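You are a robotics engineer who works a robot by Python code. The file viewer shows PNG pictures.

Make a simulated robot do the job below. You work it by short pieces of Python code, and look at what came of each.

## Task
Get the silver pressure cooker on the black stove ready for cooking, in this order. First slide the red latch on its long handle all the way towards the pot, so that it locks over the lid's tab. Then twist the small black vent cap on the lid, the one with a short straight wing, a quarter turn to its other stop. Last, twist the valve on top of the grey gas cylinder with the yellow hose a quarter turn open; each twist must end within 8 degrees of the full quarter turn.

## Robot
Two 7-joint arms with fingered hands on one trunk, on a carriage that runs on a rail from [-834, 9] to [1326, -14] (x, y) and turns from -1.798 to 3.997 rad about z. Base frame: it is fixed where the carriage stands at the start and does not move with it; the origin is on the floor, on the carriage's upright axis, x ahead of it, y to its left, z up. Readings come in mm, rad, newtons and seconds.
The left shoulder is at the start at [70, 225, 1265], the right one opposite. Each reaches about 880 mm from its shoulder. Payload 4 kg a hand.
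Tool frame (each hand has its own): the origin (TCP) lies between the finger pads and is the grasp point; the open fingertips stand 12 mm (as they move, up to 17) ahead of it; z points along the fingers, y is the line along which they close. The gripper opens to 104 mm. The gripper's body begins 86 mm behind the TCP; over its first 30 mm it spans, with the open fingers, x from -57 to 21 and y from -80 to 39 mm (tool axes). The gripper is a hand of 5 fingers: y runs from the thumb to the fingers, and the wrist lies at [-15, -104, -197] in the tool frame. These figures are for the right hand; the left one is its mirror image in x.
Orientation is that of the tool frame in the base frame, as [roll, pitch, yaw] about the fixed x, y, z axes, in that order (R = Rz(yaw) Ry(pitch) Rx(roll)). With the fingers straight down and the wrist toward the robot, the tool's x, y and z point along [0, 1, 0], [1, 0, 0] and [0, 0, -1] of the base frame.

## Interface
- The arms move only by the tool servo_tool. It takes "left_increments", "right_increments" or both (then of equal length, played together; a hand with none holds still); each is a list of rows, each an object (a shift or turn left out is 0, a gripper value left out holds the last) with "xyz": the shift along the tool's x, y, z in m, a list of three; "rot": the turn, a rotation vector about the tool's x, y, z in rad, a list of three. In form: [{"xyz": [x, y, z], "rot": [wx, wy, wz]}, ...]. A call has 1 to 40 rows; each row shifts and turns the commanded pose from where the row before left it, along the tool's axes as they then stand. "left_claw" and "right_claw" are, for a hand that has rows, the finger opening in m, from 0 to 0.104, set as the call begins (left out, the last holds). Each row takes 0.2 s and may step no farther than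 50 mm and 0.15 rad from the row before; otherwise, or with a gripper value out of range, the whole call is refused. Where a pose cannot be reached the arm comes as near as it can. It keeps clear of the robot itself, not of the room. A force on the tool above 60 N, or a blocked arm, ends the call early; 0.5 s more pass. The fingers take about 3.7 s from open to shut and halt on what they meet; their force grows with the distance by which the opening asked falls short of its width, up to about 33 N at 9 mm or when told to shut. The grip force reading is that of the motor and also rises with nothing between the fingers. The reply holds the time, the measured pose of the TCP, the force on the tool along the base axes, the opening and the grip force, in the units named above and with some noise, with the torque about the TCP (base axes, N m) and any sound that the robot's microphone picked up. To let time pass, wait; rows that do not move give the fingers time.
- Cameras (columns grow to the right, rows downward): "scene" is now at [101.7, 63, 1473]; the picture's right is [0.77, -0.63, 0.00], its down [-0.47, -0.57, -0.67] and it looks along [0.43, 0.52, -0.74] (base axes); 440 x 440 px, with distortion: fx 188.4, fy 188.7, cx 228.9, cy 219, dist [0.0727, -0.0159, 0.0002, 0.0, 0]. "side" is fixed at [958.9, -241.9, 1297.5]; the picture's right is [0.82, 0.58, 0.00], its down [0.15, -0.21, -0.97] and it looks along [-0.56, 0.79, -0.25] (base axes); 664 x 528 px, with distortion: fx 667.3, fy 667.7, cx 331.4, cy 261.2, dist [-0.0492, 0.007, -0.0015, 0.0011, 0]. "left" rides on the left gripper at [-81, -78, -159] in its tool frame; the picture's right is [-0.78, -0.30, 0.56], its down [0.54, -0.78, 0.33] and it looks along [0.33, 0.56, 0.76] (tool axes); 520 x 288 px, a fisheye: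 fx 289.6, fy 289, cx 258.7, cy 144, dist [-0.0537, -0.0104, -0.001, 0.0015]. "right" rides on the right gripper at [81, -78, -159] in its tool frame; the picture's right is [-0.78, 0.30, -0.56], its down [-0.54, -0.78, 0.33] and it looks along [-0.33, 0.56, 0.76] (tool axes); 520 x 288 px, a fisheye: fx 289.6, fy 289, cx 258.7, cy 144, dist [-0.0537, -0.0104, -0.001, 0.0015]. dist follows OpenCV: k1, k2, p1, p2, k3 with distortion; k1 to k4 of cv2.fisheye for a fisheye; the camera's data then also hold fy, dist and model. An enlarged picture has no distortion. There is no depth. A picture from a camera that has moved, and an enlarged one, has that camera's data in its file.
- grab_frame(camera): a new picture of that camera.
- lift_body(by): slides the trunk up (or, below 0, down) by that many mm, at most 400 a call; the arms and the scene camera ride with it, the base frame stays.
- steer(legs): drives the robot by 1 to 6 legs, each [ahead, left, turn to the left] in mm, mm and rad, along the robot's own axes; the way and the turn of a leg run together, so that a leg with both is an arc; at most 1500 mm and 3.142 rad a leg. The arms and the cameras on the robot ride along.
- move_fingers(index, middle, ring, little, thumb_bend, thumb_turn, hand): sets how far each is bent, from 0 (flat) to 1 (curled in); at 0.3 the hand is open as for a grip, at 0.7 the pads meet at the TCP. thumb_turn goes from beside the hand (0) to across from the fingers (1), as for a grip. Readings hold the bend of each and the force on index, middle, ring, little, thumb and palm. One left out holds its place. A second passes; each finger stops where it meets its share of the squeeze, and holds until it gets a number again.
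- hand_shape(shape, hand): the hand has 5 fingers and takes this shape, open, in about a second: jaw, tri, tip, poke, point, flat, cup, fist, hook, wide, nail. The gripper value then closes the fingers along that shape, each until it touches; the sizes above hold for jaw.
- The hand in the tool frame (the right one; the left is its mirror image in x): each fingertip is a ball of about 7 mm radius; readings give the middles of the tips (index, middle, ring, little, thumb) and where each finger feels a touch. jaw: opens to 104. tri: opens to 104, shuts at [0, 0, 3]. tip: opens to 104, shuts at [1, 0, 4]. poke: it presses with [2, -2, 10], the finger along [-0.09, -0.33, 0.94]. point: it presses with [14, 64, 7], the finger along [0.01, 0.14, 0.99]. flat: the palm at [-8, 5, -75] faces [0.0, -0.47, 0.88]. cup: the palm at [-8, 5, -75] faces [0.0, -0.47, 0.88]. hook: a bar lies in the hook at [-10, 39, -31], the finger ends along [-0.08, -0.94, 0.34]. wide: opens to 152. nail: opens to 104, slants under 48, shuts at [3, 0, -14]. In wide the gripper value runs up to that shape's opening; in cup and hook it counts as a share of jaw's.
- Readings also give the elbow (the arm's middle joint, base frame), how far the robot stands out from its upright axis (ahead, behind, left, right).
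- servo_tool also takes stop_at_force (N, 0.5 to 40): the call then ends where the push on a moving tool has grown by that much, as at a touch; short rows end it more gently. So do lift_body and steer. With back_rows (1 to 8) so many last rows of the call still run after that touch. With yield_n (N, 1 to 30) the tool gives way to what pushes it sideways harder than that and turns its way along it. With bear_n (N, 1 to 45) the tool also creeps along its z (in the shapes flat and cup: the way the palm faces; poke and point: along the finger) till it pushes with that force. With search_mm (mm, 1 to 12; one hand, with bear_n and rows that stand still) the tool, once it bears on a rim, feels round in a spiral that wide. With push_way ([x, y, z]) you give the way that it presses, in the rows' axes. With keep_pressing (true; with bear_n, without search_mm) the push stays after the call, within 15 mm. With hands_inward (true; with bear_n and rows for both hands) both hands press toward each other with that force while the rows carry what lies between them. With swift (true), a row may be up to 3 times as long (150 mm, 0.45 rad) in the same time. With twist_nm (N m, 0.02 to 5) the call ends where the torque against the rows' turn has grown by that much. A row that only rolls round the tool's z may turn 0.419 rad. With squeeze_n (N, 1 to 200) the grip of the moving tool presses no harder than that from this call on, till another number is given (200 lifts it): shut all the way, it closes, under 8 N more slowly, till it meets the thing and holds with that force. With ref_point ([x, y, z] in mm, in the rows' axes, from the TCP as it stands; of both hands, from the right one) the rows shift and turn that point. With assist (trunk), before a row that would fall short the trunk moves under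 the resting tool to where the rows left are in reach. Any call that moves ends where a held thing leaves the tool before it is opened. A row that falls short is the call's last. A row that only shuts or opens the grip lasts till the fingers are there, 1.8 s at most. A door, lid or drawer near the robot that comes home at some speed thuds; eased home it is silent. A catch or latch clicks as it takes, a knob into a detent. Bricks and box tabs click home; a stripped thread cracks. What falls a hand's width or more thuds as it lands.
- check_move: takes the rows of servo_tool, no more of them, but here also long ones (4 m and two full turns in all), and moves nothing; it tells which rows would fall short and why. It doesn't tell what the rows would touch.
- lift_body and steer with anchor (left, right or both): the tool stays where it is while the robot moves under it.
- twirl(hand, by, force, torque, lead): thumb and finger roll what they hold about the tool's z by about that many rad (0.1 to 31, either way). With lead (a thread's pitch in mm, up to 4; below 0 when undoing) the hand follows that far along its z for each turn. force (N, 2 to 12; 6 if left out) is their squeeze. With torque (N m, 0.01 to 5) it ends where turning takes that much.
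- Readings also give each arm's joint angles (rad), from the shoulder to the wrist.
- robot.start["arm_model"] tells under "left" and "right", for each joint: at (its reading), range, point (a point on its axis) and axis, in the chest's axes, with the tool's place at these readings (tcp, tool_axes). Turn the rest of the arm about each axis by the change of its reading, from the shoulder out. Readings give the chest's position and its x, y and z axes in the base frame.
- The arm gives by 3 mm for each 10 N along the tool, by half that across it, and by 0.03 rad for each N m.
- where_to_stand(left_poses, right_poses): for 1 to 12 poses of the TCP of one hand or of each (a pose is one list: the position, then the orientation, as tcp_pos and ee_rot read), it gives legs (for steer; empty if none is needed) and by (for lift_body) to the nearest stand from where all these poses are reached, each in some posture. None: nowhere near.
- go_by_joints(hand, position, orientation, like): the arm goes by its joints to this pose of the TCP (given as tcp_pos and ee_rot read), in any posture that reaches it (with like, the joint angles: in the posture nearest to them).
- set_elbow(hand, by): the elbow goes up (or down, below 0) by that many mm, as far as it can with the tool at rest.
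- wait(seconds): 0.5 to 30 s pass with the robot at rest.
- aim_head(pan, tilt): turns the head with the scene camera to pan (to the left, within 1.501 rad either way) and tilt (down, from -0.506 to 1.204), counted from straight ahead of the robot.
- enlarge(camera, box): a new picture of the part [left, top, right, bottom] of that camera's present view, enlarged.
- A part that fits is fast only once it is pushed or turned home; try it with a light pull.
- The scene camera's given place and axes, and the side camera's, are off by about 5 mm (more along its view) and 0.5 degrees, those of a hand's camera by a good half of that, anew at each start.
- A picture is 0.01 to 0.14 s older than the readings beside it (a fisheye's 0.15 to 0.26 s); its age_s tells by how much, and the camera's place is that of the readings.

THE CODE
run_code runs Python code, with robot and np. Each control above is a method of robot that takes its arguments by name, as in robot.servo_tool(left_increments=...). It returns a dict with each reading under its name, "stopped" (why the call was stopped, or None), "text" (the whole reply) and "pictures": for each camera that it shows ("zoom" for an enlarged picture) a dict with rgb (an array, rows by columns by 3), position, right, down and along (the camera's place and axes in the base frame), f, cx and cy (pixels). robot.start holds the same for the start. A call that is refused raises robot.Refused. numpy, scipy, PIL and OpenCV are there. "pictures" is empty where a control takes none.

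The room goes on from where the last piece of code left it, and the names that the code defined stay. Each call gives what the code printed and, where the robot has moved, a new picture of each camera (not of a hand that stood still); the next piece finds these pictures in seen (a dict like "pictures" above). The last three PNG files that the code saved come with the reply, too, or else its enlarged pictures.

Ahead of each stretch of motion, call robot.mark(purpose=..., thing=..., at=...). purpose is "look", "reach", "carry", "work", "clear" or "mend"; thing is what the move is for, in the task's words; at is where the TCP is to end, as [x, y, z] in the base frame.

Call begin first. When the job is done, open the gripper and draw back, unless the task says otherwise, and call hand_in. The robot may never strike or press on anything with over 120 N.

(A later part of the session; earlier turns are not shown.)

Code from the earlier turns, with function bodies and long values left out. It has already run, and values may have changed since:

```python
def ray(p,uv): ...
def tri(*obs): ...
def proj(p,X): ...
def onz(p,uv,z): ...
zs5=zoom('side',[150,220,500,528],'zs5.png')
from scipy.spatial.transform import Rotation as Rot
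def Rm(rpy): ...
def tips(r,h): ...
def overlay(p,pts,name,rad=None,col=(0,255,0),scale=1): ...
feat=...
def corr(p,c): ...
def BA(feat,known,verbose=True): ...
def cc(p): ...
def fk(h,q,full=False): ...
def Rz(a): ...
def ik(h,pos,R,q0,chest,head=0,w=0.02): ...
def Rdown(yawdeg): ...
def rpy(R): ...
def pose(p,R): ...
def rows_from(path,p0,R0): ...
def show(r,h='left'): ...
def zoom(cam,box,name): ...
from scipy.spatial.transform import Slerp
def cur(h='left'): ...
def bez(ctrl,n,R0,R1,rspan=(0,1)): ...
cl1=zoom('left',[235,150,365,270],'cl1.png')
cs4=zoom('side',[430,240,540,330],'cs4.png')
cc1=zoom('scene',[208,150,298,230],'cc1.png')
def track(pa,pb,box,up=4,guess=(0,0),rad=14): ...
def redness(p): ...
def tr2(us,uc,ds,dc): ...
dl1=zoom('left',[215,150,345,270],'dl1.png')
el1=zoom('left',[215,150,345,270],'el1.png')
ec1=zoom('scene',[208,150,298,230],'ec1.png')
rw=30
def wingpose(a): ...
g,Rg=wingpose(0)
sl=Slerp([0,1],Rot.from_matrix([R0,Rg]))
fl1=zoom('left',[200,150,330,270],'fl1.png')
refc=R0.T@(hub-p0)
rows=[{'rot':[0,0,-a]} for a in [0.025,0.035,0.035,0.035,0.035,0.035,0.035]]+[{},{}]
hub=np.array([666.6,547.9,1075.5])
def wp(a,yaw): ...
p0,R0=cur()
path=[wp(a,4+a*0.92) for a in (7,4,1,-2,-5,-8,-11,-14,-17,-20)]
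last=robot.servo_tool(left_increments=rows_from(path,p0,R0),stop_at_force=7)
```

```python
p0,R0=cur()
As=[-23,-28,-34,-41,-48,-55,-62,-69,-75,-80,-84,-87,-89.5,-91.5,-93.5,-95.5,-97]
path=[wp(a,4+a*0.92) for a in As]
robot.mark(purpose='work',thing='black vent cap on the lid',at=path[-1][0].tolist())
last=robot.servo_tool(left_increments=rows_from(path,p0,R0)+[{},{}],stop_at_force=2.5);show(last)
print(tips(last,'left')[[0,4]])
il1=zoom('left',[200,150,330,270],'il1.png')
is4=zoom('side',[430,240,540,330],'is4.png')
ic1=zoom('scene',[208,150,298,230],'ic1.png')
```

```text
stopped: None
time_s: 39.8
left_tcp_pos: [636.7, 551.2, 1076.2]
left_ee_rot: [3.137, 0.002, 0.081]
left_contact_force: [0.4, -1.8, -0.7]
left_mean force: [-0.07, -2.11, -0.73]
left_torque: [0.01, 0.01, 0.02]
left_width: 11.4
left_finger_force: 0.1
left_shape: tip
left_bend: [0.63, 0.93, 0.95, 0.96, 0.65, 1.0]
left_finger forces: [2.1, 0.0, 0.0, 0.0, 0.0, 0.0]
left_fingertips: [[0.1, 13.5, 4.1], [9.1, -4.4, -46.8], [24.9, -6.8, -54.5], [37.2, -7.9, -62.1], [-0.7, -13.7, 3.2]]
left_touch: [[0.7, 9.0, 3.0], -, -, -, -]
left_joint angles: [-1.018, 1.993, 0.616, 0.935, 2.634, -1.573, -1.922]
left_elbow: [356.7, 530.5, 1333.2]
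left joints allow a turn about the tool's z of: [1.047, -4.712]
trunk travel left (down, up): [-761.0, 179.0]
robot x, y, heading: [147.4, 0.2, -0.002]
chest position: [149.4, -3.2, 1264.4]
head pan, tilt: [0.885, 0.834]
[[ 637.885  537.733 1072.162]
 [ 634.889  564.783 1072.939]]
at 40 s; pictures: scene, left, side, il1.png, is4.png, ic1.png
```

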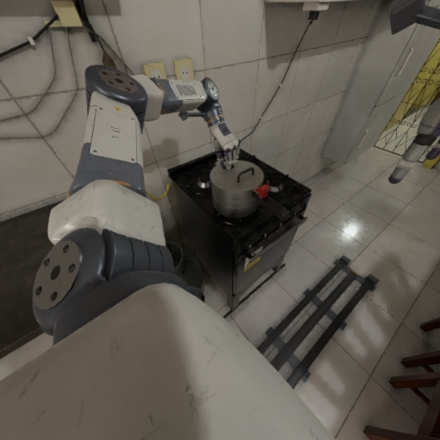

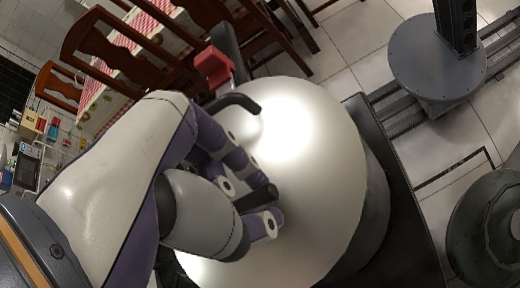

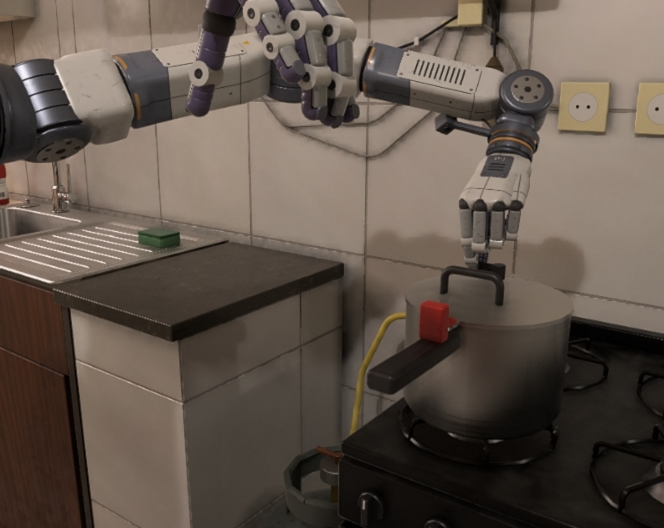

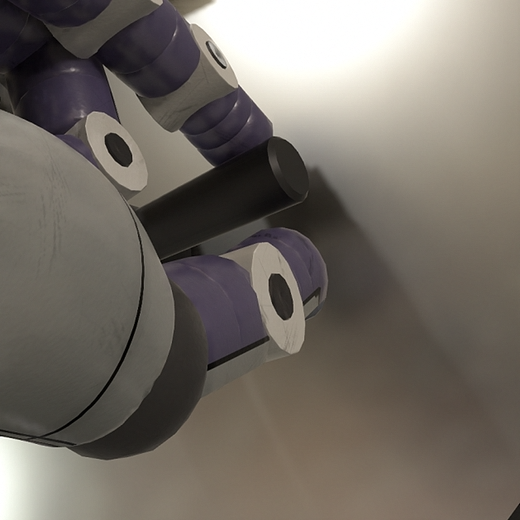

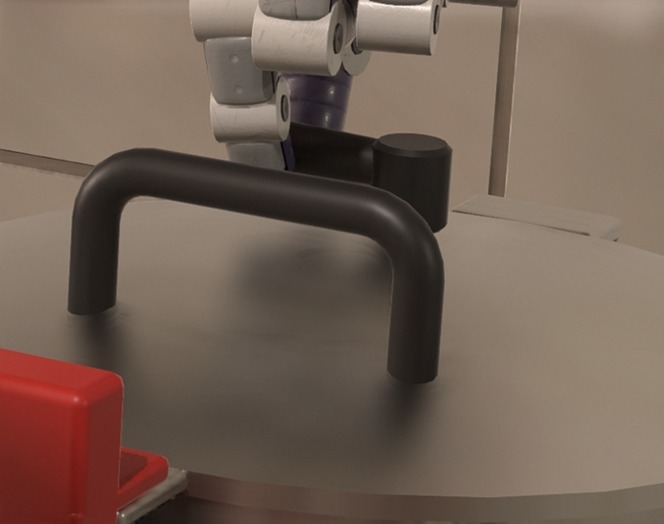

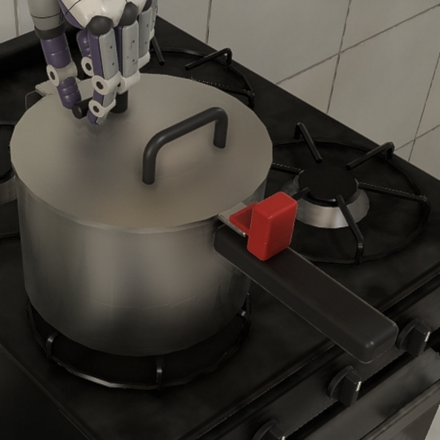

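```python
def linedir(p,a,b):
    A=onz(cc(p),a,1000);B=onz(cc(p),b,1000);d=B-A;return np.degrees(np.arctan2(d[1],d[0]))
print('start',linedir(fl1,(142,223),(273,143)),linedir(dl1,(200,143),(348,46)),linedir(dl1,(228,195),(388,110)))
print('now',linedir(il1,(136,209),(270,137)),linedir(il1,(167,256),(303,202)))
t0=onz(cc(fl1),(292,175),1073);t1=onz(cc(il1),(290,168),1073)
for t,h in ((t0,(665.9,547.9)),(t1,(666.4,548.1))): print(t,np.degrees(np.arctan2(t[1]-h[1],t[0]-h[0])))
p0,R0=cur()
pa=p0+np.array([0,-1,36])
def yawpath(ctrl,n,y0,y1,rspan=(0,1)):
    pp=bez(ctrl,n,np.eye(3),np.eye(3));out=[]
    for i,(p,_) in enumerate(pp):
        u=np.clip(((i+1)/n-rspan[0])/(rspan[1]-rspan[0]),0,1)
        e=0.35*u+0.65*(0.5-0.5*np.cos(np.pi*u))
        out.append((p,Rdown(y0+(y1-y0)*e)))
    return out
pathv=yawpath([pa,(600,555,1160),(330,660,1090),(287,697,850)],31,-85.4,90)
q=np.array(last['left_joint angles']);ch=np.array(last['chest position'])
for p,R in pathv:
    q,e,er,pts=ik('left',p,R,q,ch)
    print(p.round(),q.round(2),round(e,1),'elb',pts[3].round(),'wr',pts[5].round(),'cam',(p+R@np.array([-81,-78,-159])).round())
ch2=ch+[0,0,-170]
for p,y in [((287,697,650),90),((287,697,612),90),((297,672,612),130),((321,662,612),170)]:
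    q,e,er,pts=ik('left',p,Rdown(y),q,ch2);print(p,q.round(2),round(e,1),'elb',pts[3].round(),'wr',pts[5].round())
ext=[(np.array(p)+[0,0,170],Rdown(y)) for p,y in [((287,697,612),90),((297,672,612),130),((325,662,612),175)]]
print(robot.check_move(left_increments=rows_from([(pa,R0)]+pathv+ext,p0,R0))['text'])
```

```text
start -91.17343524388436 -89.00290376434073 -93.13050711362949
now -179.05017598790357 176.16446900410335
[ 662.11   508.311 1073.   ] -95.46874254735489
[ 628.973  552.231 1073.   ] 173.70100814407704
[ 636.  550. 1113.] [-0.91  1.98  0.61  0.95  2.6  -1.61 -1.83] 0.0 elb [ 346.  529. 1342.] wr [ 638.  656. 1310.] cam [ 546.  618. 1272.]
[ 633.  551. 1116.] [-0.87  1.96  0.6   0.99  2.58 -1.58 -1.77] 0.0 elb [ 336.  533. 1341.] wr [ 630.  656. 1313.] cam [ 540.  614. 1275.]
[ 628.  552. 1119.] [-0.81  1.92  0.59  1.04  2.55 -1.55 -1.7 ] 0.0 elb [ 322.  538. 1339.] wr [ 618.  657. 1317.] cam [ 531.  610. 1278.]
[ 620.  554. 1123.] [-0.73  1.86  0.57  1.1   2.49 -1.53 -1.61] 0.0 elb [ 304.  544. 1333.] wr [ 603.  659. 1320.] cam [ 519.  605. 1282.]
[ 609.  558. 1125.] [-0.64  1.79  0.56  1.16  2.41 -1.51 -1.5 ] 0.0 elb [ 283.  552. 1321.] wr [ 584.  660. 1322.] cam [ 505.  600. 1284.]
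[ 596.  562. 1126.] [-0.54  1.69  0.58  1.24  2.29 -1.51 -1.37] 0.0 elb [ 260.  558. 1300.] wr [ 562.  662. 1324.] cam [ 489.  595. 1285.]
[ 581.  567. 1126.] [-0.47  1.57  0.65  1.31  2.14 -1.54 -1.23] 0.0 elb [ 239.  562. 1268.] wr [ 538.  663. 1323.] cam [ 471.  590. 1285.]
[ 564.  573. 1124.] [-0.44  1.45  0.76  1.39  1.99 -1.58 -1.09] 0.0 elb [ 221.  561. 1234.] wr [ 511.  664. 1321.] cam [ 452.  584. 1283.]
[ 546.  580. 1120.] [-0.45  1.34  0.88  1.46  1.87 -1.61 -0.97] 0.0 elb [ 204.  556. 1203.] wr [ 483.  665. 1318.] cam [ 434.  578. 1279.]
[ 527.  587. 1115.] [-0.47  1.25  0.98  1.53  1.77 -1.64 -0.87] 0.0 elb [ 187.  549. 1177.] wr [ 454.  664. 1312.] cam [ 415.  573. 1274.]
[ 506.  595. 1108.] [-0.5   1.16  1.08  1.6   1.68 -1.65 -0.78] 0.0 elb [ 170.  540. 1155.] wr [ 425.  662. 1306.] cam [ 397.  567. 1267.]
[ 486.  603. 1100.] [-0.53  1.07  1.16  1.67  1.6  -1.66 -0.69] 0.0 elb [ 153.  530. 1135.] wr [ 397.  660. 1297.] cam [ 381.  561. 1259.]
[ 465.  611. 1089.] [-0.56  0.99  1.22  1.73  1.53 -1.65 -0.62] 0.0 elb [ 136.  517. 1117.] wr [ 369.  656. 1287.] cam [ 367.  557. 1248.]
[ 444.  620. 1077.] [-0.58  0.92  1.28  1.78  1.45 -1.64 -0.55] 0.0 elb [ 119.  503. 1101.] wr [ 343.  651. 1275.] cam [ 354.  553. 1236.]
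[ 424.  628. 1064.] [-0.6   0.84  1.32  1.82  1.38 -1.62 -0.48] 0.0 elb [ 103.  488. 1086.] wr [ 320.  646. 1261.] cam [ 343.  550. 1223.]
[ 404.  637. 1049.] [-0.62  0.76  1.34  1.86  1.3  -1.59 -0.41] 0.0 elb [  88.  471. 1073.] wr [ 299.  640. 1246.] cam [ 335.  548. 1208.]
[ 386.  645. 1033.] [-0.63  0.69  1.36  1.89  1.22 -1.56 -0.34] 0.0 elb [  76.  454. 1061.] wr [ 281.  634. 1230.] cam [ 329.  547. 1192.]
[ 369.  653. 1015.] [-0.64  0.63  1.36  1.92  1.13 -1.52 -0.27] 0.0 elb [  66.  437. 1050.] wr [ 266.  628. 1213.] cam [ 326.  549. 1174.]
[353. 660. 997.] [-0.63  0.57  1.36  1.93  1.04 -1.49 -0.2 ] 0.0 elb [  60.  421. 1039.] wr [ 255.  622. 1195.] cam [ 324.  551. 1156.]
[340. 666. 979.] [-0.62  0.51  1.34  1.94  0.95 -1.45 -0.13] 0.0 elb [  56.  405. 1029.] wr [ 247.  617. 1176.] cam [ 325.  555. 1138.]
[328. 672. 960.] [-0.61  0.46  1.33  1.95  0.85 -1.42 -0.06] 0.0 elb [  55.  391. 1019.] wr [ 242.  612. 1158.] cam [ 327.  560. 1119.]
[318. 678. 942.] [-0.58  0.42  1.3   1.94  0.75 -1.39  0.02] 0.0 elb [  57.  378. 1009.] wr [ 239.  607. 1140.] cam [ 330.  566. 1101.]
[310. 682. 925.] [-0.56  0.38  1.28  1.94  0.66 -1.37  0.1 ] 0.0 elb [  61.  367. 1000.] wr [ 239.  603. 1122.] cam [ 334.  572. 1084.]
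[303. 686. 909.] [-0.53  0.35  1.26  1.92  0.56 -1.35  0.17] 0.0 elb [ 67. 357. 991.] wr [ 241.  600. 1106.] cam [ 339.  579. 1068.]
[298. 689. 894.] [-0.5   0.33  1.25  1.91  0.47 -1.34  0.24] 0.0 elb [ 75. 349. 983.] wr [ 245.  598. 1091.] cam [ 344.  586. 1053.]
[294. 692. 881.] [-0.46  0.3   1.23  1.89  0.39 -1.33  0.3 ] 0.0 elb [ 83. 342. 977.] wr [ 249.  596. 1078.] cam [ 349.  593. 1040.]
[291. 694. 870.] [-0.43  0.29  1.22  1.87  0.31 -1.33  0.36] 0.0 elb [ 91. 337. 971.] wr [ 254.  595. 1067.] cam [ 353.  600. 1029.]
[289. 695. 861.] [-0.41  0.28  1.21  1.86  0.25 -1.33  0.42] 0.0 elb [ 98. 333. 966.] wr [ 259.  594. 1059.] cam [ 358.  606. 1020.]
[288. 696. 855.] [-0.38  0.27  1.2   1.85  0.19 -1.33  0.47] 0.0 elb [105. 330. 962.] wr [ 264.  594. 1052.] cam [ 362.  611. 1014.]
[287. 697. 851.] [-0.36  0.26  1.2   1.84  0.15 -1.34  0.51] 0.0 elb [111. 328. 959.] wr [ 268.  593. 1049.] cam [ 365.  616. 1010.]
[287. 697. 850.] [-0.35  0.26  1.19  1.84  0.11 -1.36  0.54] 0.0 elb [116. 327. 957.] wr [ 272.  593. 1047.] cam [ 368.  619. 1009.]
(287, 697, 650) [-0.34  0.23  1.17  1.77  0.09 -1.27  0.54] 0.0 elb [119. 318. 784.] wr [272. 593. 847.]
(287, 697, 612) [-0.32  0.21  1.15  1.68  0.06 -1.16  0.55] 0.0 elb [123. 310. 780.] wr [272. 593. 809.]
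(297, 672, 612) [-0.05  0.17  1.13  1.65 -0.47 -1.5   1.12] 0.0 elb [212. 298. 763.] wr [353. 582. 809.]
(321, 662, 612) [ 0.23  0.28  1.16  1.37 -0.75 -1.81  1.65] 0.0 elb [299. 334. 783.] wr [421. 629. 809.]
every row is in reach
left fingertips at the last pose, as now bent (base frame): [[310.0, 665.0, 778.0], [327.0, 654.0, 828.0], [329.0, 638.0, 836.0], [329.0, 626.0, 843.0], [338.0, 662.0, 778.0]]
at 40 s; pictures: scene, side
```

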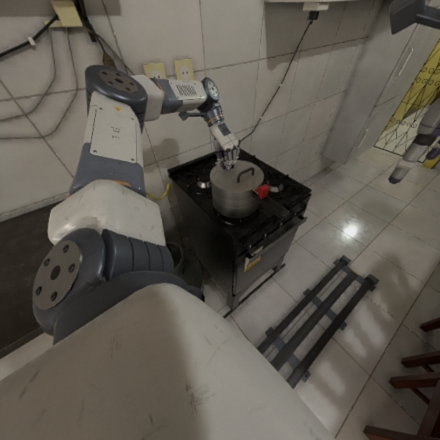

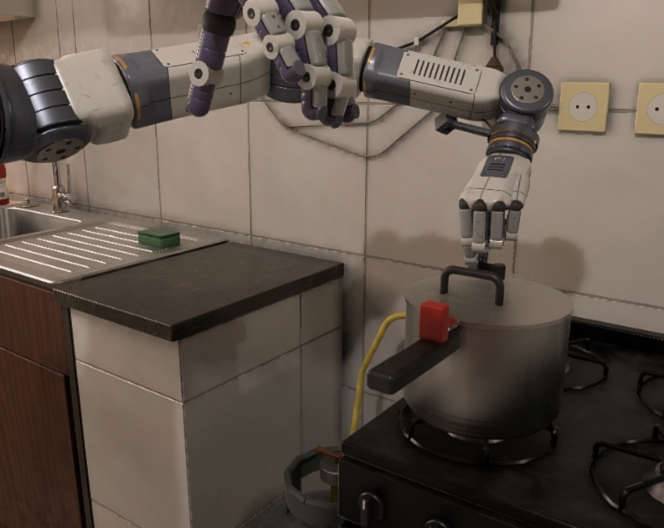

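```python
p0,R0=cur()
path=[(p0+np.array(d,float),R0) for d in [(0,-0.8,0),(0,-1.8,1),(0,-2.2,8),(0,-2.2,21),(0,-2,36)]]
robot.mark(purpose='clear',thing='black vent cap on the lid',at=path[-1][0].tolist())
last=robot.servo_tool(left_increments=rows_from(path,p0,R0),left_claw=0.030);print(last['stopped'],last['left_tcp_pos'],last['left_contact_force'])
if last['stopped'] is None:
    p0,R0=cur()
    pathv=yawpath([p0,(600,555,1160),(330,660,1090),(287,697,850)],31,-85.4,90)
    robot.mark(purpose='reach',thing='valve on the grey gas cylinder',at=[287,697,613])
    last=robot.servo_tool(left_increments=rows_from(pathv,p0,R0));show(last)
    js4=zoom('side',[430,240,540,330],'js4.png')
    jc1=zoom('scene',[208,150,298,230],'jc1.png')
    jl1=zoom('left',[300,170,420,288],'jl1.png')
```

```text
None [635.5, 550.4, 1110.6] [-0.2, 0.1, 0.8]
stopped: None
time_s: 48.6
left_tcp_pos: [288.9, 695.8, 851.0]
left_ee_rot: [-3.138, 0.003, 3.141]
left_contact_force: [0.3, -0.3, 0.5]
left_torque: [0.01, -0.02, -0.03]
left_width: 31.6
left_finger_force: 0.0
left_shape: tip
left_bend: [0.58, 0.93, 0.95, 0.96, 0.59, 1.0]
left_finger forces: [0.0, 0.1, 0.1, 0.1, 0.0, 0.1]
left_fingertips: [[-0.6, 22.8, 4.3], [9.1, -4.4, -46.8], [24.9, -6.8, -54.5], [37.2, -7.9, -62.1], [0.7, -23.6, 2.7]]
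left_joint angles: [-0.293, 0.236, 1.225, 1.841, 0.084, -1.363, 0.476]
left_elbow: [132.1, 321.7, 953.9]
left joints allow a turn about the tool's z of: [3.665, -3.316]
trunk travel left (down, up): [-761.0, 179.0]
robot x, y, heading: [147.4, 0.2, -0.002]
chest position: [149.7, -2.9, 1266.6]
head pan, tilt: [0.885, 0.834]
at 49 s; pictures: scene, left, side, js4.png, jc1.png, jl1.png
```

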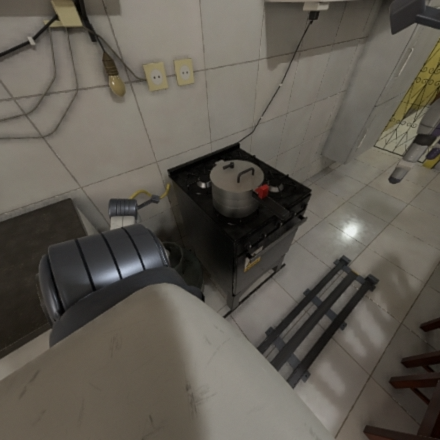

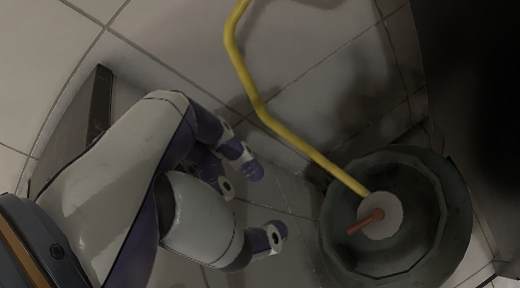

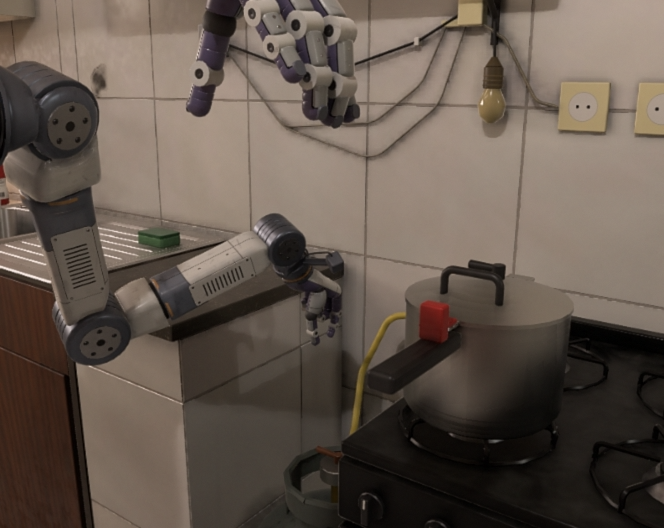

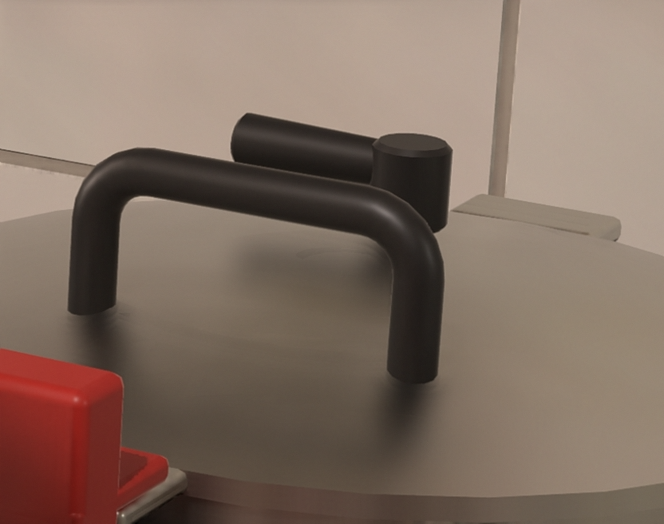

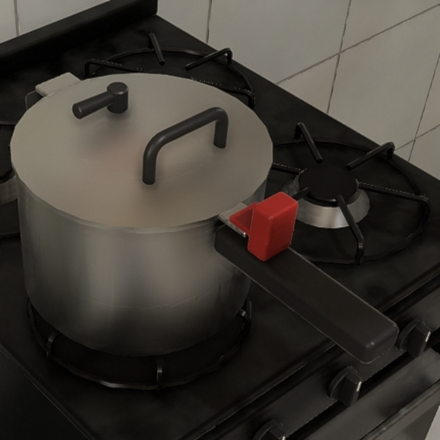

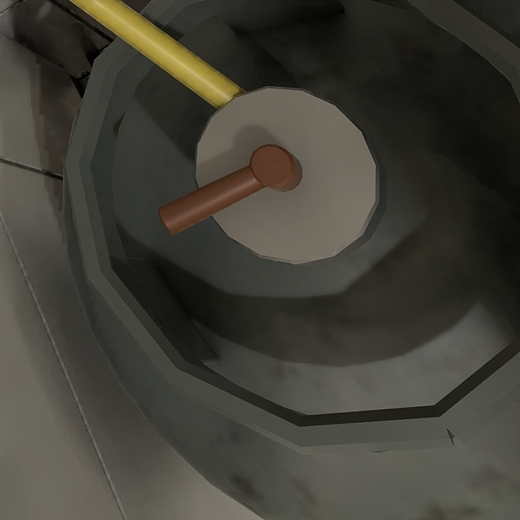

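```python
print('cap wing now',linedir(jc1,(108,92),(73,105)),linedir(js4,(378,138),(247,113)),'lid handle',linedir(jc1,(220,146),(149,183)),linedir(js4,(370,185),(150,148)))
feat['valve'].append((jl1,(271,165)));feat['vtip'].append((jl1,(165,222)));feat['notch'].append((jl1,(450,434)))
print('valve',*tri(*[(cc(p),u) for p,u in feat['valve']]))
print('vtip',*tri(*[(cc(p),u) for p,u in feat['vtip']]))
print('notch',*tri(*[(cc(p),u) for p,u in feat['notch']]))
print('lever dir',linedir(jl1,(250,166),(159,208)),linedir(jl1,(262,189),(172,236)))
jl2=zoom('left',[60,40,150,130],'jl2.png')
jc2=zoom('scene',[0,170,130,380],'jc2.png')
js2=zoom('side',[270,420,390,528],'js2.png')
```

```text
cap wing now 174.36056564403785 173.71255793809914 lid handle 179.90258922173288 179.4474468098562
valve [321.956 695.095 617.165] [0.871 1.567 0.639 2.219]
vtip [272.293 696.061 611.473] [0.602 1.448 1.831 2.937]
notch [321.072 591.81  571.345] [0.868 1.504 1.772 3.84 ]
lever dir 178.80553435969287 -178.0223064890068
at 49 s; pictures: jl2.png, jc2.png, js2.png
```

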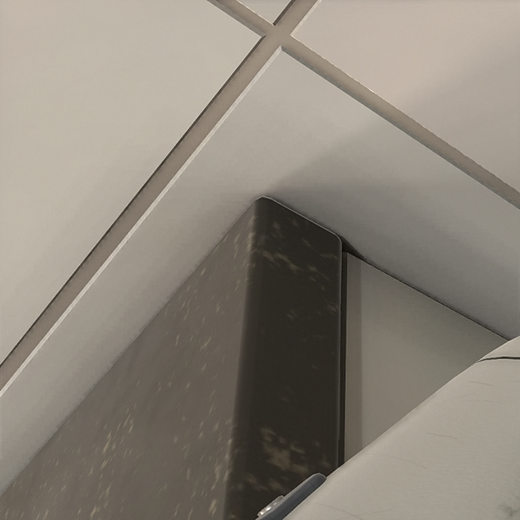

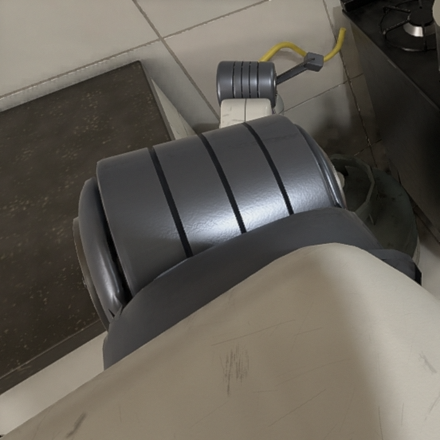

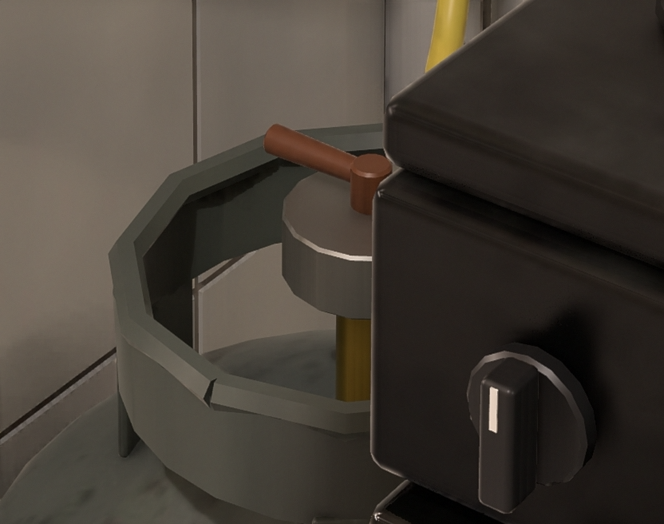

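```python
wt=tri((cc(js4),(238,137)),(cc(jc1),(75.5,110.5)));ht=tri((cc(js4),(412,143)),(cc(jc1),(118,87.3)));print(wt,ht,np.degrees(np.arctan2(*(wt[0]-ht[0])[[1,0]])))
cb=tri((cc(jl2),(263,197)),(cc(jc2),(140,61)),(cc(zs5),(364,73)));print('counter back',cb)
cf=onz(cc(zs5),(76,180),cb[0][2]);print('counter front',cf, onz(cc(jc2),(40,356),cb[0][2]))
def boxd(X,lo,hi):
    return np.linalg.norm(np.maximum(0,np.maximum(np.array(lo)-X,X-np.array(hi))),axis=-1)
def clear(pts,p,R):
    seg=np.concatenate([np.linspace(pts[1],pts[3],20),np.linspace(pts[3],pts[5],30),[p+R@np.array([-81,-78,-159])]])
    return boxd(seg,(-900,cf[1],0),(cf[0],1020,cf[2])).min().round(),boxd(seg,(540,320,0),(1050,920,900)).min().round()
for dz in (-120,-170):
    q=np.array(last['left_joint angles']);ch=np.array(last['chest position'])+[0,0,dz]
    print(dz)
    seq=[((287,696,z),90) for z in np.linspace(851+dz,613,4)]+[((322-37*np.cos(np.radians(a)),695.5-37*np.sin(np.radians(a)),613),90+0.88*a) for a in (20,40,60,80,98)]
    for p,y in seq:
        p=np.array(p);q,e,er,pts=ik('left',p,Rdown(y),q,ch);print(p.round(),round(y),q.round(2),round(e,1),'elb',pts[3].round(),'wr',pts[5].round(),clear(pts,p,Rdown(y)))
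        if y==90: qv=q
    q=qv
    for a in (-30,-60,-98):
        p=np.array((322-37*np.cos(np.radians(a)),695.5-37*np.sin(np.radians(a)),613));y=90+.8*a
        q,e,er,pts=ik('left',p,Rdown(y),q,ch);print('cw',p.round(),round(y),q.round(2),round(e,1),'elb',pts[3].round(),'wr',pts[5].round(),clear(pts,p,Rdown(y)))
```

```text
(array([ 626.745,  549.95 , 1072.986]), array([0.315, 0.315])) (array([ 667.511,  548.374, 1077.99 ]), array([0.074, 0.074])) 177.7860832085275
counter back (array([128.478, 989.835, 900.81 ]), array([4.161, 0.715, 4.426]))
counter front [131.723 476.007 900.81 ] [-79.589 478.465 900.81 ]
-120
[287. 696. 731.] 90 [-0.29  0.24  1.22  1.84  0.08 -1.36  0.48] 0.0 elb [132. 320. 832.] wr [272. 592. 928.] (np.float64(72.0), np.float64(172.0))
[287. 696. 692.] 90 [-0.28  0.2   1.2   1.75  0.05 -1.24  0.49] 0.0 elb [134. 308. 828.] wr [272. 592. 889.] (np.float64(76.0), np.float64(172.0))
[287. 696. 652.] 90 [-0.27  0.18  1.18  1.65  0.03 -1.13  0.5 ] 0.0 elb [139. 301. 825.] wr [272. 592. 850.] (np.float64(79.0), np.float64(172.0))
[287. 696. 613.] 90 [-0.25  0.17  1.16  1.54 -0.   -1.01  0.51] 0.0 elb [145. 298. 823.] wr [272. 592. 810.] (np.float64(83.0), np.float64(172.0))
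[287. 683. 613.] 108 [-0.12  0.12  1.2   1.56 -0.28 -1.14  0.77] 0.0 elb [188. 280. 813.] wr [304. 579. 810.] (np.float64(124.0), np.float64(152.0))
[294. 672. 613.] 125 [ 0.01  0.11  1.22  1.53 -0.52 -1.28  1.03] 0.0 elb [231. 277. 811.] wr [342. 578. 810.] (np.float64(162.0), np.float64(135.0))
[304. 663. 613.] 143 [ 0.13  0.13  1.23  1.45 -0.7  -1.42  1.29] 0.0 elb [271. 286. 816.] wr [378. 588. 810.] (np.float64(195.0), np.float64(125.0))
[316. 659. 613.] 160 [ 0.25  0.19  1.26  1.31 -0.83 -1.56  1.54] 0.0 elb [308. 306. 829.] wr [409. 610. 810.] (np.float64(221.0), np.float64(124.0))
[327. 659. 613.] 176 [ 0.35  0.27  1.3   1.16 -0.9  -1.66  1.78] 0.0 elb [335. 333. 846.] wr [430. 637. 810.] (np.float64(237.0), np.float64(110.0))
cw [290. 714. 613.] 66 [-0.43  0.3   1.09  1.43  0.47 -0.85  0.09] 0.0 elb [ 94. 339. 853.] wr [234. 625. 810.] (np.float64(26.0), np.float64(208.0))
cw [304. 728. 613.] 42 [-0.47  0.43  1.08  1.25  0.94 -0.84 -0.53] 0.0 elb [ 91. 381. 874.] wr [216. 669. 810.] (np.float64(2.0), np.float64(240.0))
cw [327. 732. 613.] 12 [-0.38  0.6   1.08  0.95  1.25 -1.08 -1.25] 0.0 elb [129. 430. 892.] wr [222. 726. 810.] (np.float64(12.0), np.float64(273.0))
-170
[287. 696. 681.] 90 [-0.29  0.24  1.22  1.84  0.08 -1.36  0.48] 0.0 elb [132. 320. 782.] wr [272. 592. 878.] (np.float64(72.0), np.float64(172.0))
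[287. 696. 658.] 90 [-0.29  0.21  1.21  1.79  0.07 -1.29  0.48] 0.0 elb [133. 313. 780.] wr [272. 592. 856.] (np.float64(74.0), np.float64(172.0))
[287. 696. 636.] 90 [-0.28  0.2   1.2   1.74  0.05 -1.23  0.49] 0.0 elb [135. 307. 778.] wr [272. 592. 833.] (np.float64(76.0), np.float64(172.0))
[287. 696. 613.] 90 [-0.27  0.18  1.19  1.68  0.03 -1.16  0.49] 0.0 elb [137. 303. 776.] wr [272. 592. 810.] (np.float64(78.0), np.float64(172.0))
[287. 683. 613.] 108 [-0.14  0.14  1.19  1.7  -0.24 -1.29  0.74] 0.0 elb [179. 287. 765.] wr [304. 579. 810.] (np.float64(118.0), np.float64(152.0))
[294. 672. 613.] 125 [-0.02  0.13  1.19  1.67 -0.47 -1.43  0.99] 0.0 elb [221. 285. 762.] wr [342. 578. 810.] (np.float64(156.0), np.float64(135.0))
[304. 663. 613.] 143 [ 0.11  0.15  1.19  1.59 -0.66 -1.57  1.23] 0.0 elb [263. 292. 766.] wr [378. 588. 810.] (np.float64(189.0), np.float64(125.0))
[316. 659. 613.] 160 [ 0.23  0.21  1.21  1.46 -0.8  -1.7   1.47] 0.0 elb [301. 310. 778.] wr [409. 610. 810.] (np.float64(216.0), np.float64(124.0))
[327. 659. 613.] 176 [ 0.34  0.27  1.24  1.32 -0.88 -1.8   1.69] 0.0 elb [332. 332. 795.] wr [430. 637. 810.] (np.float64(234.0), np.float64(110.0))
cw [290. 714. 613.] 66 [-0.44  0.29  1.17  1.58  0.46 -1.    0.09] 0.0 elb [ 91. 338. 803.] wr [234. 625. 810.] (np.float64(25.0), np.float64(208.0))
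cw [304. 728. 613.] 42 [-0.49  0.42  1.16  1.4   0.88 -0.98 -0.46] 0.0 elb [ 83. 377. 826.] wr [216. 669. 810.] (np.float64(0.0), np.float64(240.0))
cw [327. 732. 613.] 12 [-0.43  0.59  1.15  1.13  1.2  -1.18 -1.12] 0.0 elb [113. 426. 846.] wr [222. 726. 810.] (np.float64(0.0), np.float64(273.0))
at 49 s; pictures: none, as the robot has not moved
```

```python
p0,R0=cur()
path=yawpath([p0,(285,696,810),(285,696,772)],6,90,105)
robot.mark(purpose='reach',thing='valve on the grey gas cylinder',at=[285,696,614])
last=robot.servo_tool(left_increments=rows_from(path,p0,R0));print(last['stopped'],last['left_tcp_pos'],last['left_elbow'])
def realclear():
    q=np.array(last['left_joint angles']);T,RT,pts=fk('left',q,True);pts=pts+np.array(last['chest position']);p,R=cur();return clear(pts,p,R)
print(realclear())
if last['stopped'] is None and realclear()[0]>85:
    last=robot.lift_body(by=-120);show(last);print(realclear())
    kl1=zoom('left',[235,150,365,270],'kl1.png')
    ks2=zoom('side',[270,400,390,508],'ks2.png')
```

```text
None [282.4, 697.4, 771.0] [166.8, 299.8, 939.6]
(np.float64(117.0), np.float64(161.0))
stopped: None
time_s: 52.4
left_tcp_pos: [283.1, 696.8, 652.3]
left_ee_rot: [3.14, -0.004, -2.878]
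left_contact_force: [0.4, -0.4, -1.3]
left_torque: [0.02, -0.01, -0.03]
left_width: 31.6
left_finger_force: 0.2
left_shape: tip
left_bend: [0.58, 0.93, 0.95, 0.96, 0.59, 1.0]
left_finger forces: [0.0, 0.1, 0.1, 0.0, 0.0, 0.1]
left_fingertips: [[-0.6, 22.8, 4.3], [9.1, -4.4, -46.8], [24.9, -6.8, -54.5], [37.2, -7.9, -62.1], [0.7, -23.6, 2.7]]
left_joint angles: [-0.178, 0.173, 1.185, 1.644, -0.19, -1.234, 0.728]
left_elbow: [168.7, 300.0, 814.1]
trunk travel left (down, up): [-641.0, 299.0]
robot x, y, heading: [147.4, 0.2, -0.002]
chest position: [148.7, -2.2, 1144.9]
head pan, tilt: [0.885, 0.834]
(np.float64(104.0), np.float64(158.0))
at 52 s; pictures: scene, right, left, side, kl1.png, ks2.png
```

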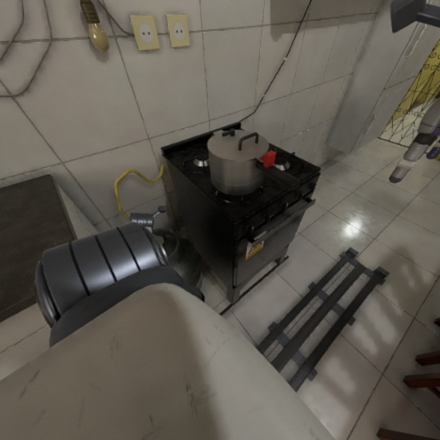

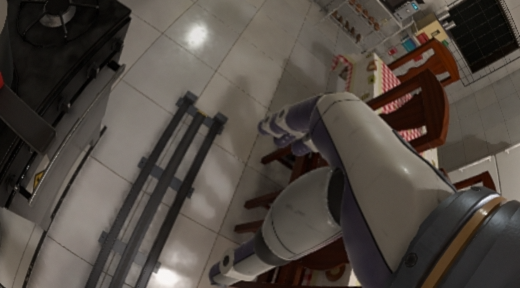

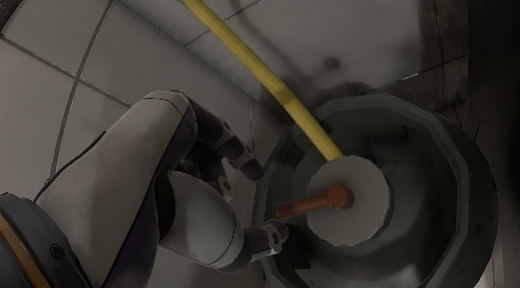

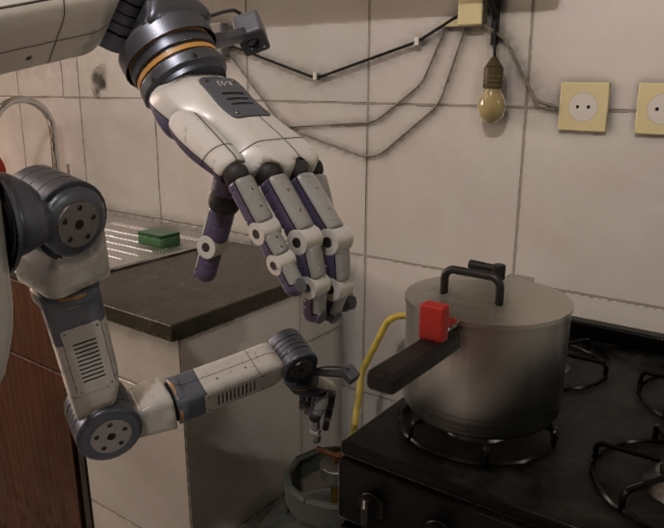

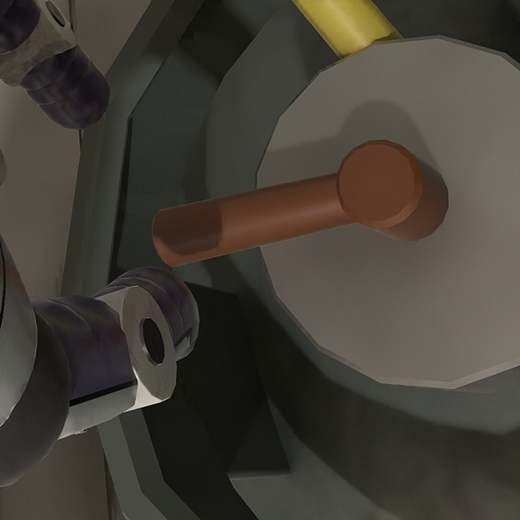

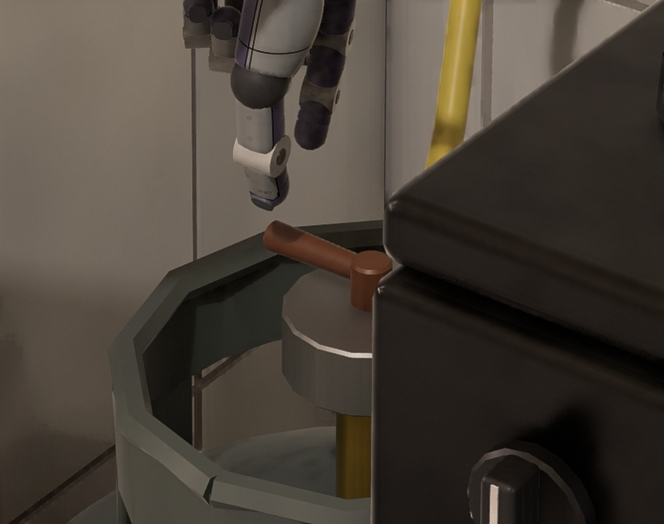

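```python
T=tips(last,'left')
print('hub',*tri((cc(kl1),(378,181)),(cc(ks2),(371,260))))
print('tip',*tri((cc(kl1),(163,238)),(cc(ks2),(271,235))))
print('index',*tri((cc(kl1),(77,97)),(cc(ks2),(311,133))),T[0])
print('thumb',*tri((cc(kl1),(153,311)),(cc(ks2),(270,188))),T[4])
print('lever dir',linedir(kl1,(337,174),(160,210)),linedir(kl1,(349,221),(170,266)))
```

```text
hub [324.977 692.822 619.865] [0.838 0.838]
tip [273.99  693.974 613.089] [0.125 0.125]
index [279.162 715.029 651.09 ] [0.334 0.334] [277.72  718.971 648.034]
thumb [290.212 671.988 649.763] [0.512 0.512] [288.561 673.834 649.565]
lever dir -2.5102611698460424 1.3233544945637978
at 52 s; pictures: none, as the robot has not moved
```

```python
vh=np.array([323.0,695.3,614.5]);rv=37
def vp(a,yaw=None):
    h=np.radians(179.4+a);return vh+rv*np.array([np.cos(h),np.sin(h),0]),Rdown(103+0.75*a if yaw is None else yaw)
p0,R0=cur();g,Rg=vp(0)
As=[0,1.5,4,7,10,14,19,25,32,39,46,53,60,67,73,78,82.5,86,89,91.5,93.5,95.5,97.5,99.5]
path=bez([p0,(g[0],g[1],636),g],5,R0,Rg)
ck=robot.check_move(left_increments=rows_from(path+[vp(a) for a in As],p0,R0));print(ck['text'])
robot.mark(purpose='reach',thing='valve on the grey gas cylinder',at=g.tolist())
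last=robot.servo_tool(left_increments=rows_from(path,p0,R0),left_claw=0.023,squeeze_n=20);print(last['stopped'],last['left_tcp_pos'],last['left_contact_force'],last['left_finger forces'],tips(last,'left')[[0,4]])
ll0=zoom('left',[225,130,365,260],'ll0.png')
if last['stopped'] is None and max(last['left_finger forces'])<0.6 and 'every row is in reach' in ck['text']:
    p0,R0=cur()
    robot.mark(purpose='work',thing='valve on the grey gas cylinder',at=vp(93)[0].tolist())
    last=robot.servo_tool(left_increments=rows_from([vp(a) for a in As],p0,R0)+[{},{}],left_claw=0.014,stop_at_force=6);show(last)
    print(tips(last,'left')[[0,4]])
ll1=zoom('left',[225,130,365,260],'ll1.png')
ls2=zoom('side',[270,400,390,508],'ls2.png')
```

```text
every row is in reach
left fingertips at the last pose, as now bent (base frame): [[306.0, 660.0, 610.0], [333.0, 650.0, 661.0], [335.0, 633.0, 669.0], [336.0, 621.0, 676.0], [352.0, 658.0, 611.0]]
None [287.4, 695.1, 612.5] [-0.4, -0.3, 0.1] [0.1, 0.0, 0.0, 0.0, 0.1, 0.0] [[282.955 713.272 608.73 ]
 [291.825 676.934 610.27 ]]
stopped: stopped in row 23 (left hand): the held thing left the tool; the commanded pose is now the measured one
time_s: 59.3
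left_tcp_pos: [325.7, 658.5, 617.7]
left_ee_rot: [3.141, 0.003, -1.647]
left_contact_force: [-0.9, 1.0, 2.5]
left_torque: [0.01, 0.01, 0.01]
left_width: 11.1
left_finger_force: 5.0
left_shape: tip
left_bend: [0.65, 1.0, 1.0, 1.0, 0.67, 1.0]
left_finger forces: [3.6, 0.0, 0.0, 0.1, 2.3, 0.0]
left_fingertips: [[-1.4, 12.3, 3.9], [8.5, -2.6, -58.4], [25.1, -4.8, -64.5], [36.0, -5.8, -70.2], [-0.6, -9.2, 1.9]]
left_touch: [[-0.5, 9.2, 4.8], -, -, -, [-0.8, -3.6, 4.2]]
left_joint angles: [0.354, 0.255, 1.307, 1.203, -0.913, -1.662, 1.747]
left_elbow: [337.8, 327.7, 842.6]
left joints allow a turn about the tool's z of: [5.236, -1.571]
trunk travel left (down, up): [-640.0, 300.0]
robot x, y, heading: [147.4, 0.2, -0.002]
chest position: [148.8, -2.1, 1144.8]
head pan, tilt: [0.885, 0.834]
stopped in row 23 (left hand): the held thing left the tool; the commanded pose is now the measured one
[[313.541 660.844 613.812]
 [334.918 658.404 615.796]]
at 59 s; pictures: scene, left, side, ll0.png, ll1.png, ls2.png
```

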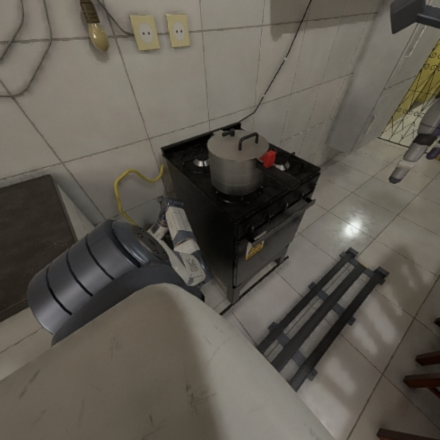

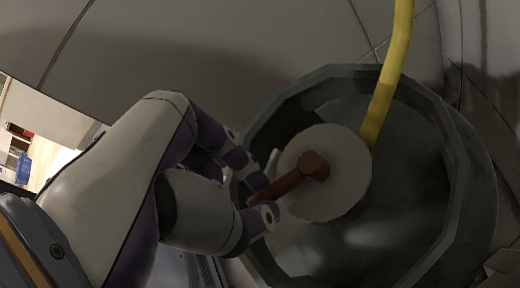

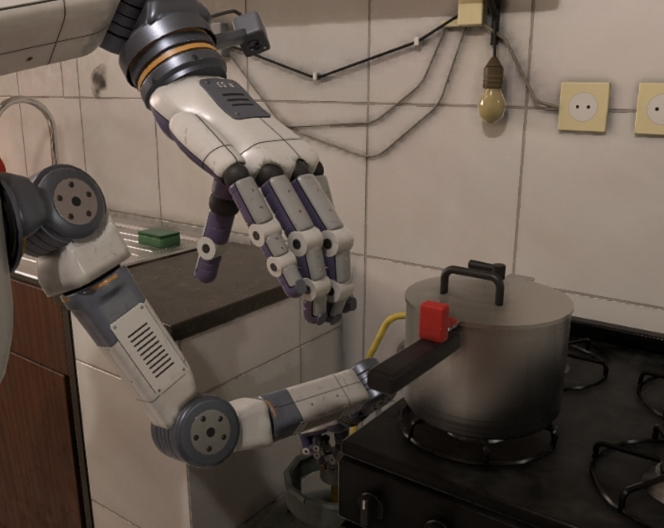

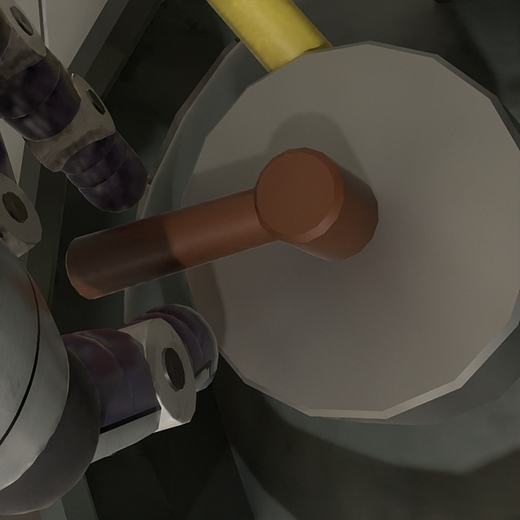

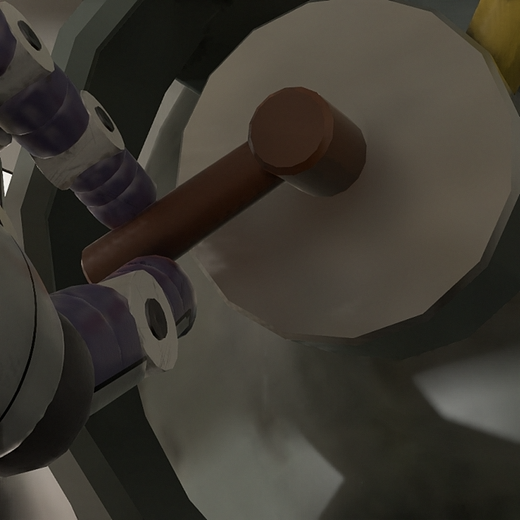

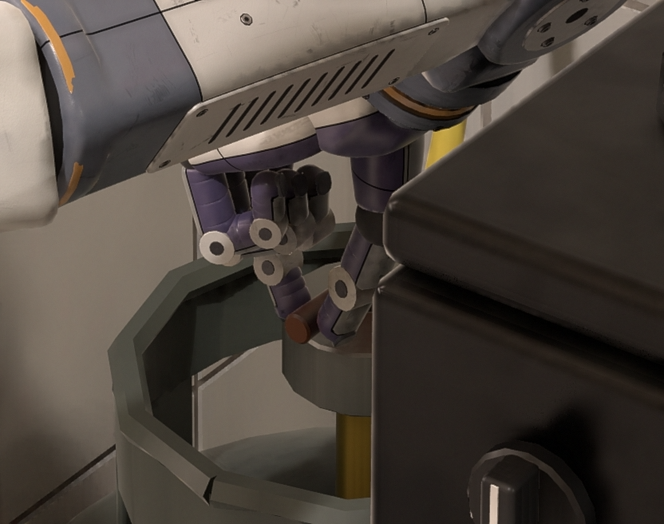

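```python
a0=(linedir(ll0,(256,187),(73,238))%360+linedir(ll0,(280,238),(88,299))%360)/2
a1=(linedir(ll1,(248,141),(84,249))%360+linedir(ll1,(284,179),(178,259))%360)/2
print(a0,a1,a1-a0)
h=tri((cc(ll1),(289,128)),(cc(ks2),(371,260)));t=tri((cc(ll1),(90,276)),(cc(ls2),(297,329)));print(h,t,np.degrees(np.arctan2(*(t[0]-h[0])[[1,0]]))%360)
H=onz(cc(ks2),(371,260),617.5);A=onz(cc(ks2),(271,235),611.5);B=onz(cc(ls2),(297,329),611.5);print(H,A,B,[np.degrees(np.arctan2(*(X-H)[[1,0]]))%360 for X in (A,B)])
```

```text
179.35236751188364 89.8601798082474 -89.49218770363625
(array([322.623, 696.683, 616.407]), array([1.31, 1.31])) (array([323.198, 644.072, 613.269]), array([0.29, 0.29])) 270.6260408744531
[321.937 695.795 617.5  ] [272.239 696.161 611.5  ] [321.163 646.502 611.5  ] [np.float64(179.57733614090287), np.float64(269.0999843181627)]
at 59 s; pictures: none, as the robot has not moved
```

```python
p0,R0=cur()
y0=np.degrees(np.arctan2(R0[1,1],R0[0,1]))%360
end=np.array([325,620,870.])
path=[(p0+np.array(d,float),R0) for d in [(-0.6,0,0),(-1.5,0,1),(-2,0,7),(-2,0,19),(-2,0,36)]]
pa=path[-1][0]
us=[0.11,0.25,0.40,0.55,0.69,0.81,0.90,0.96,0.99,1.0]
es=[0.03,0.11,0.23,0.37,0.52,0.67,0.80,0.91,0.97,1.0]
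for u,e in zip(us,es):
    path.append((np.array([pa[0]+(end[0]-pa[0])*e,pa[1]+(end[1]-pa[1])*u*u,pa[2]+(end[2]-pa[2])*u]),Rdown(y0+(122-y0)*e)))
q=np.array(last['left_joint angles']);ch=np.array(last['chest position']);cl=[]
for p,R in path:
    q,e,er,pts=ik('left',p,R,q,ch);cl.append(clear(pts,p,R))
print(np.min(cl,axis=0),q)
rows=rows_from(path,p0,R0)
ck=robot.check_move(left_increments=rows);print(ck['text'])
if 'every row is in reach' in ck['text'] and np.min(cl)>85:
    robot.mark(purpose='clear',thing='valve on the grey gas cylinder',at=end.tolist())
    last=robot.servo_tool(left_increments=rows,left_claw=0.07);show(last)
ms2=zoom('side',[270,400,390,508],'ms2.png')
ml1=zoom('left',[270,120,430,280],'ml1.png')
ms1=zoom('side',[350,240,590,430],'ms1.png')
```

```text
[197. 112.] [ 0.17   0.263  1.102  2.169 -0.633 -2.003  0.591]
every row is in reach
left fingertips at the last pose, as now bent (base frame): [[318.0, 631.0, 865.0], [319.0, 613.0, 927.0], [306.0, 602.0, 934.0], [296.0, 596.0, 939.0], [329.0, 612.0, 867.0]]
stopped: None
time_s: 63.9
left_tcp_pos: [323.8, 618.6, 870.4]
left_ee_rot: [3.136, 0.003, -2.581]
left_contact_force: [0.3, 0.4, 0.6]
left_torque: [0.02, 0.0, -0.02]
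left_width: 70.1
left_finger_force: 0.1
left_shape: tip
left_bend: [0.43, 0.93, 0.95, 0.96, 0.42, 1.0]
left_finger forces: [0.1, 0.0, 0.1, 0.0, 0.0, 0.0]
left_fingertips: [[0.3, 41.8, 4.2], [9.2, -3.2, -47.5], [24.8, -6.5, -54.5], [36.9, -9.0, -61.6], [0.0, -43.5, 2.7]]
left_joint angles: [0.305, 0.19, 1.164, 2.176, -0.756, -1.894, 0.461]
left_elbow: [323.6, 304.1, 830.7]
left joints allow a turn about the tool's z of: [4.014, -3.142]
trunk travel left (down, up): [-640.0, 300.0]
robot x, y, heading: [147.4, 0.2, -0.002]
chest position: [148.9, -2.1, 1144.9]
head pan, tilt: [0.885, 0.834]
at 64 s; pictures: scene, left, side, ms2.png, ml1.png, ms1.png
```

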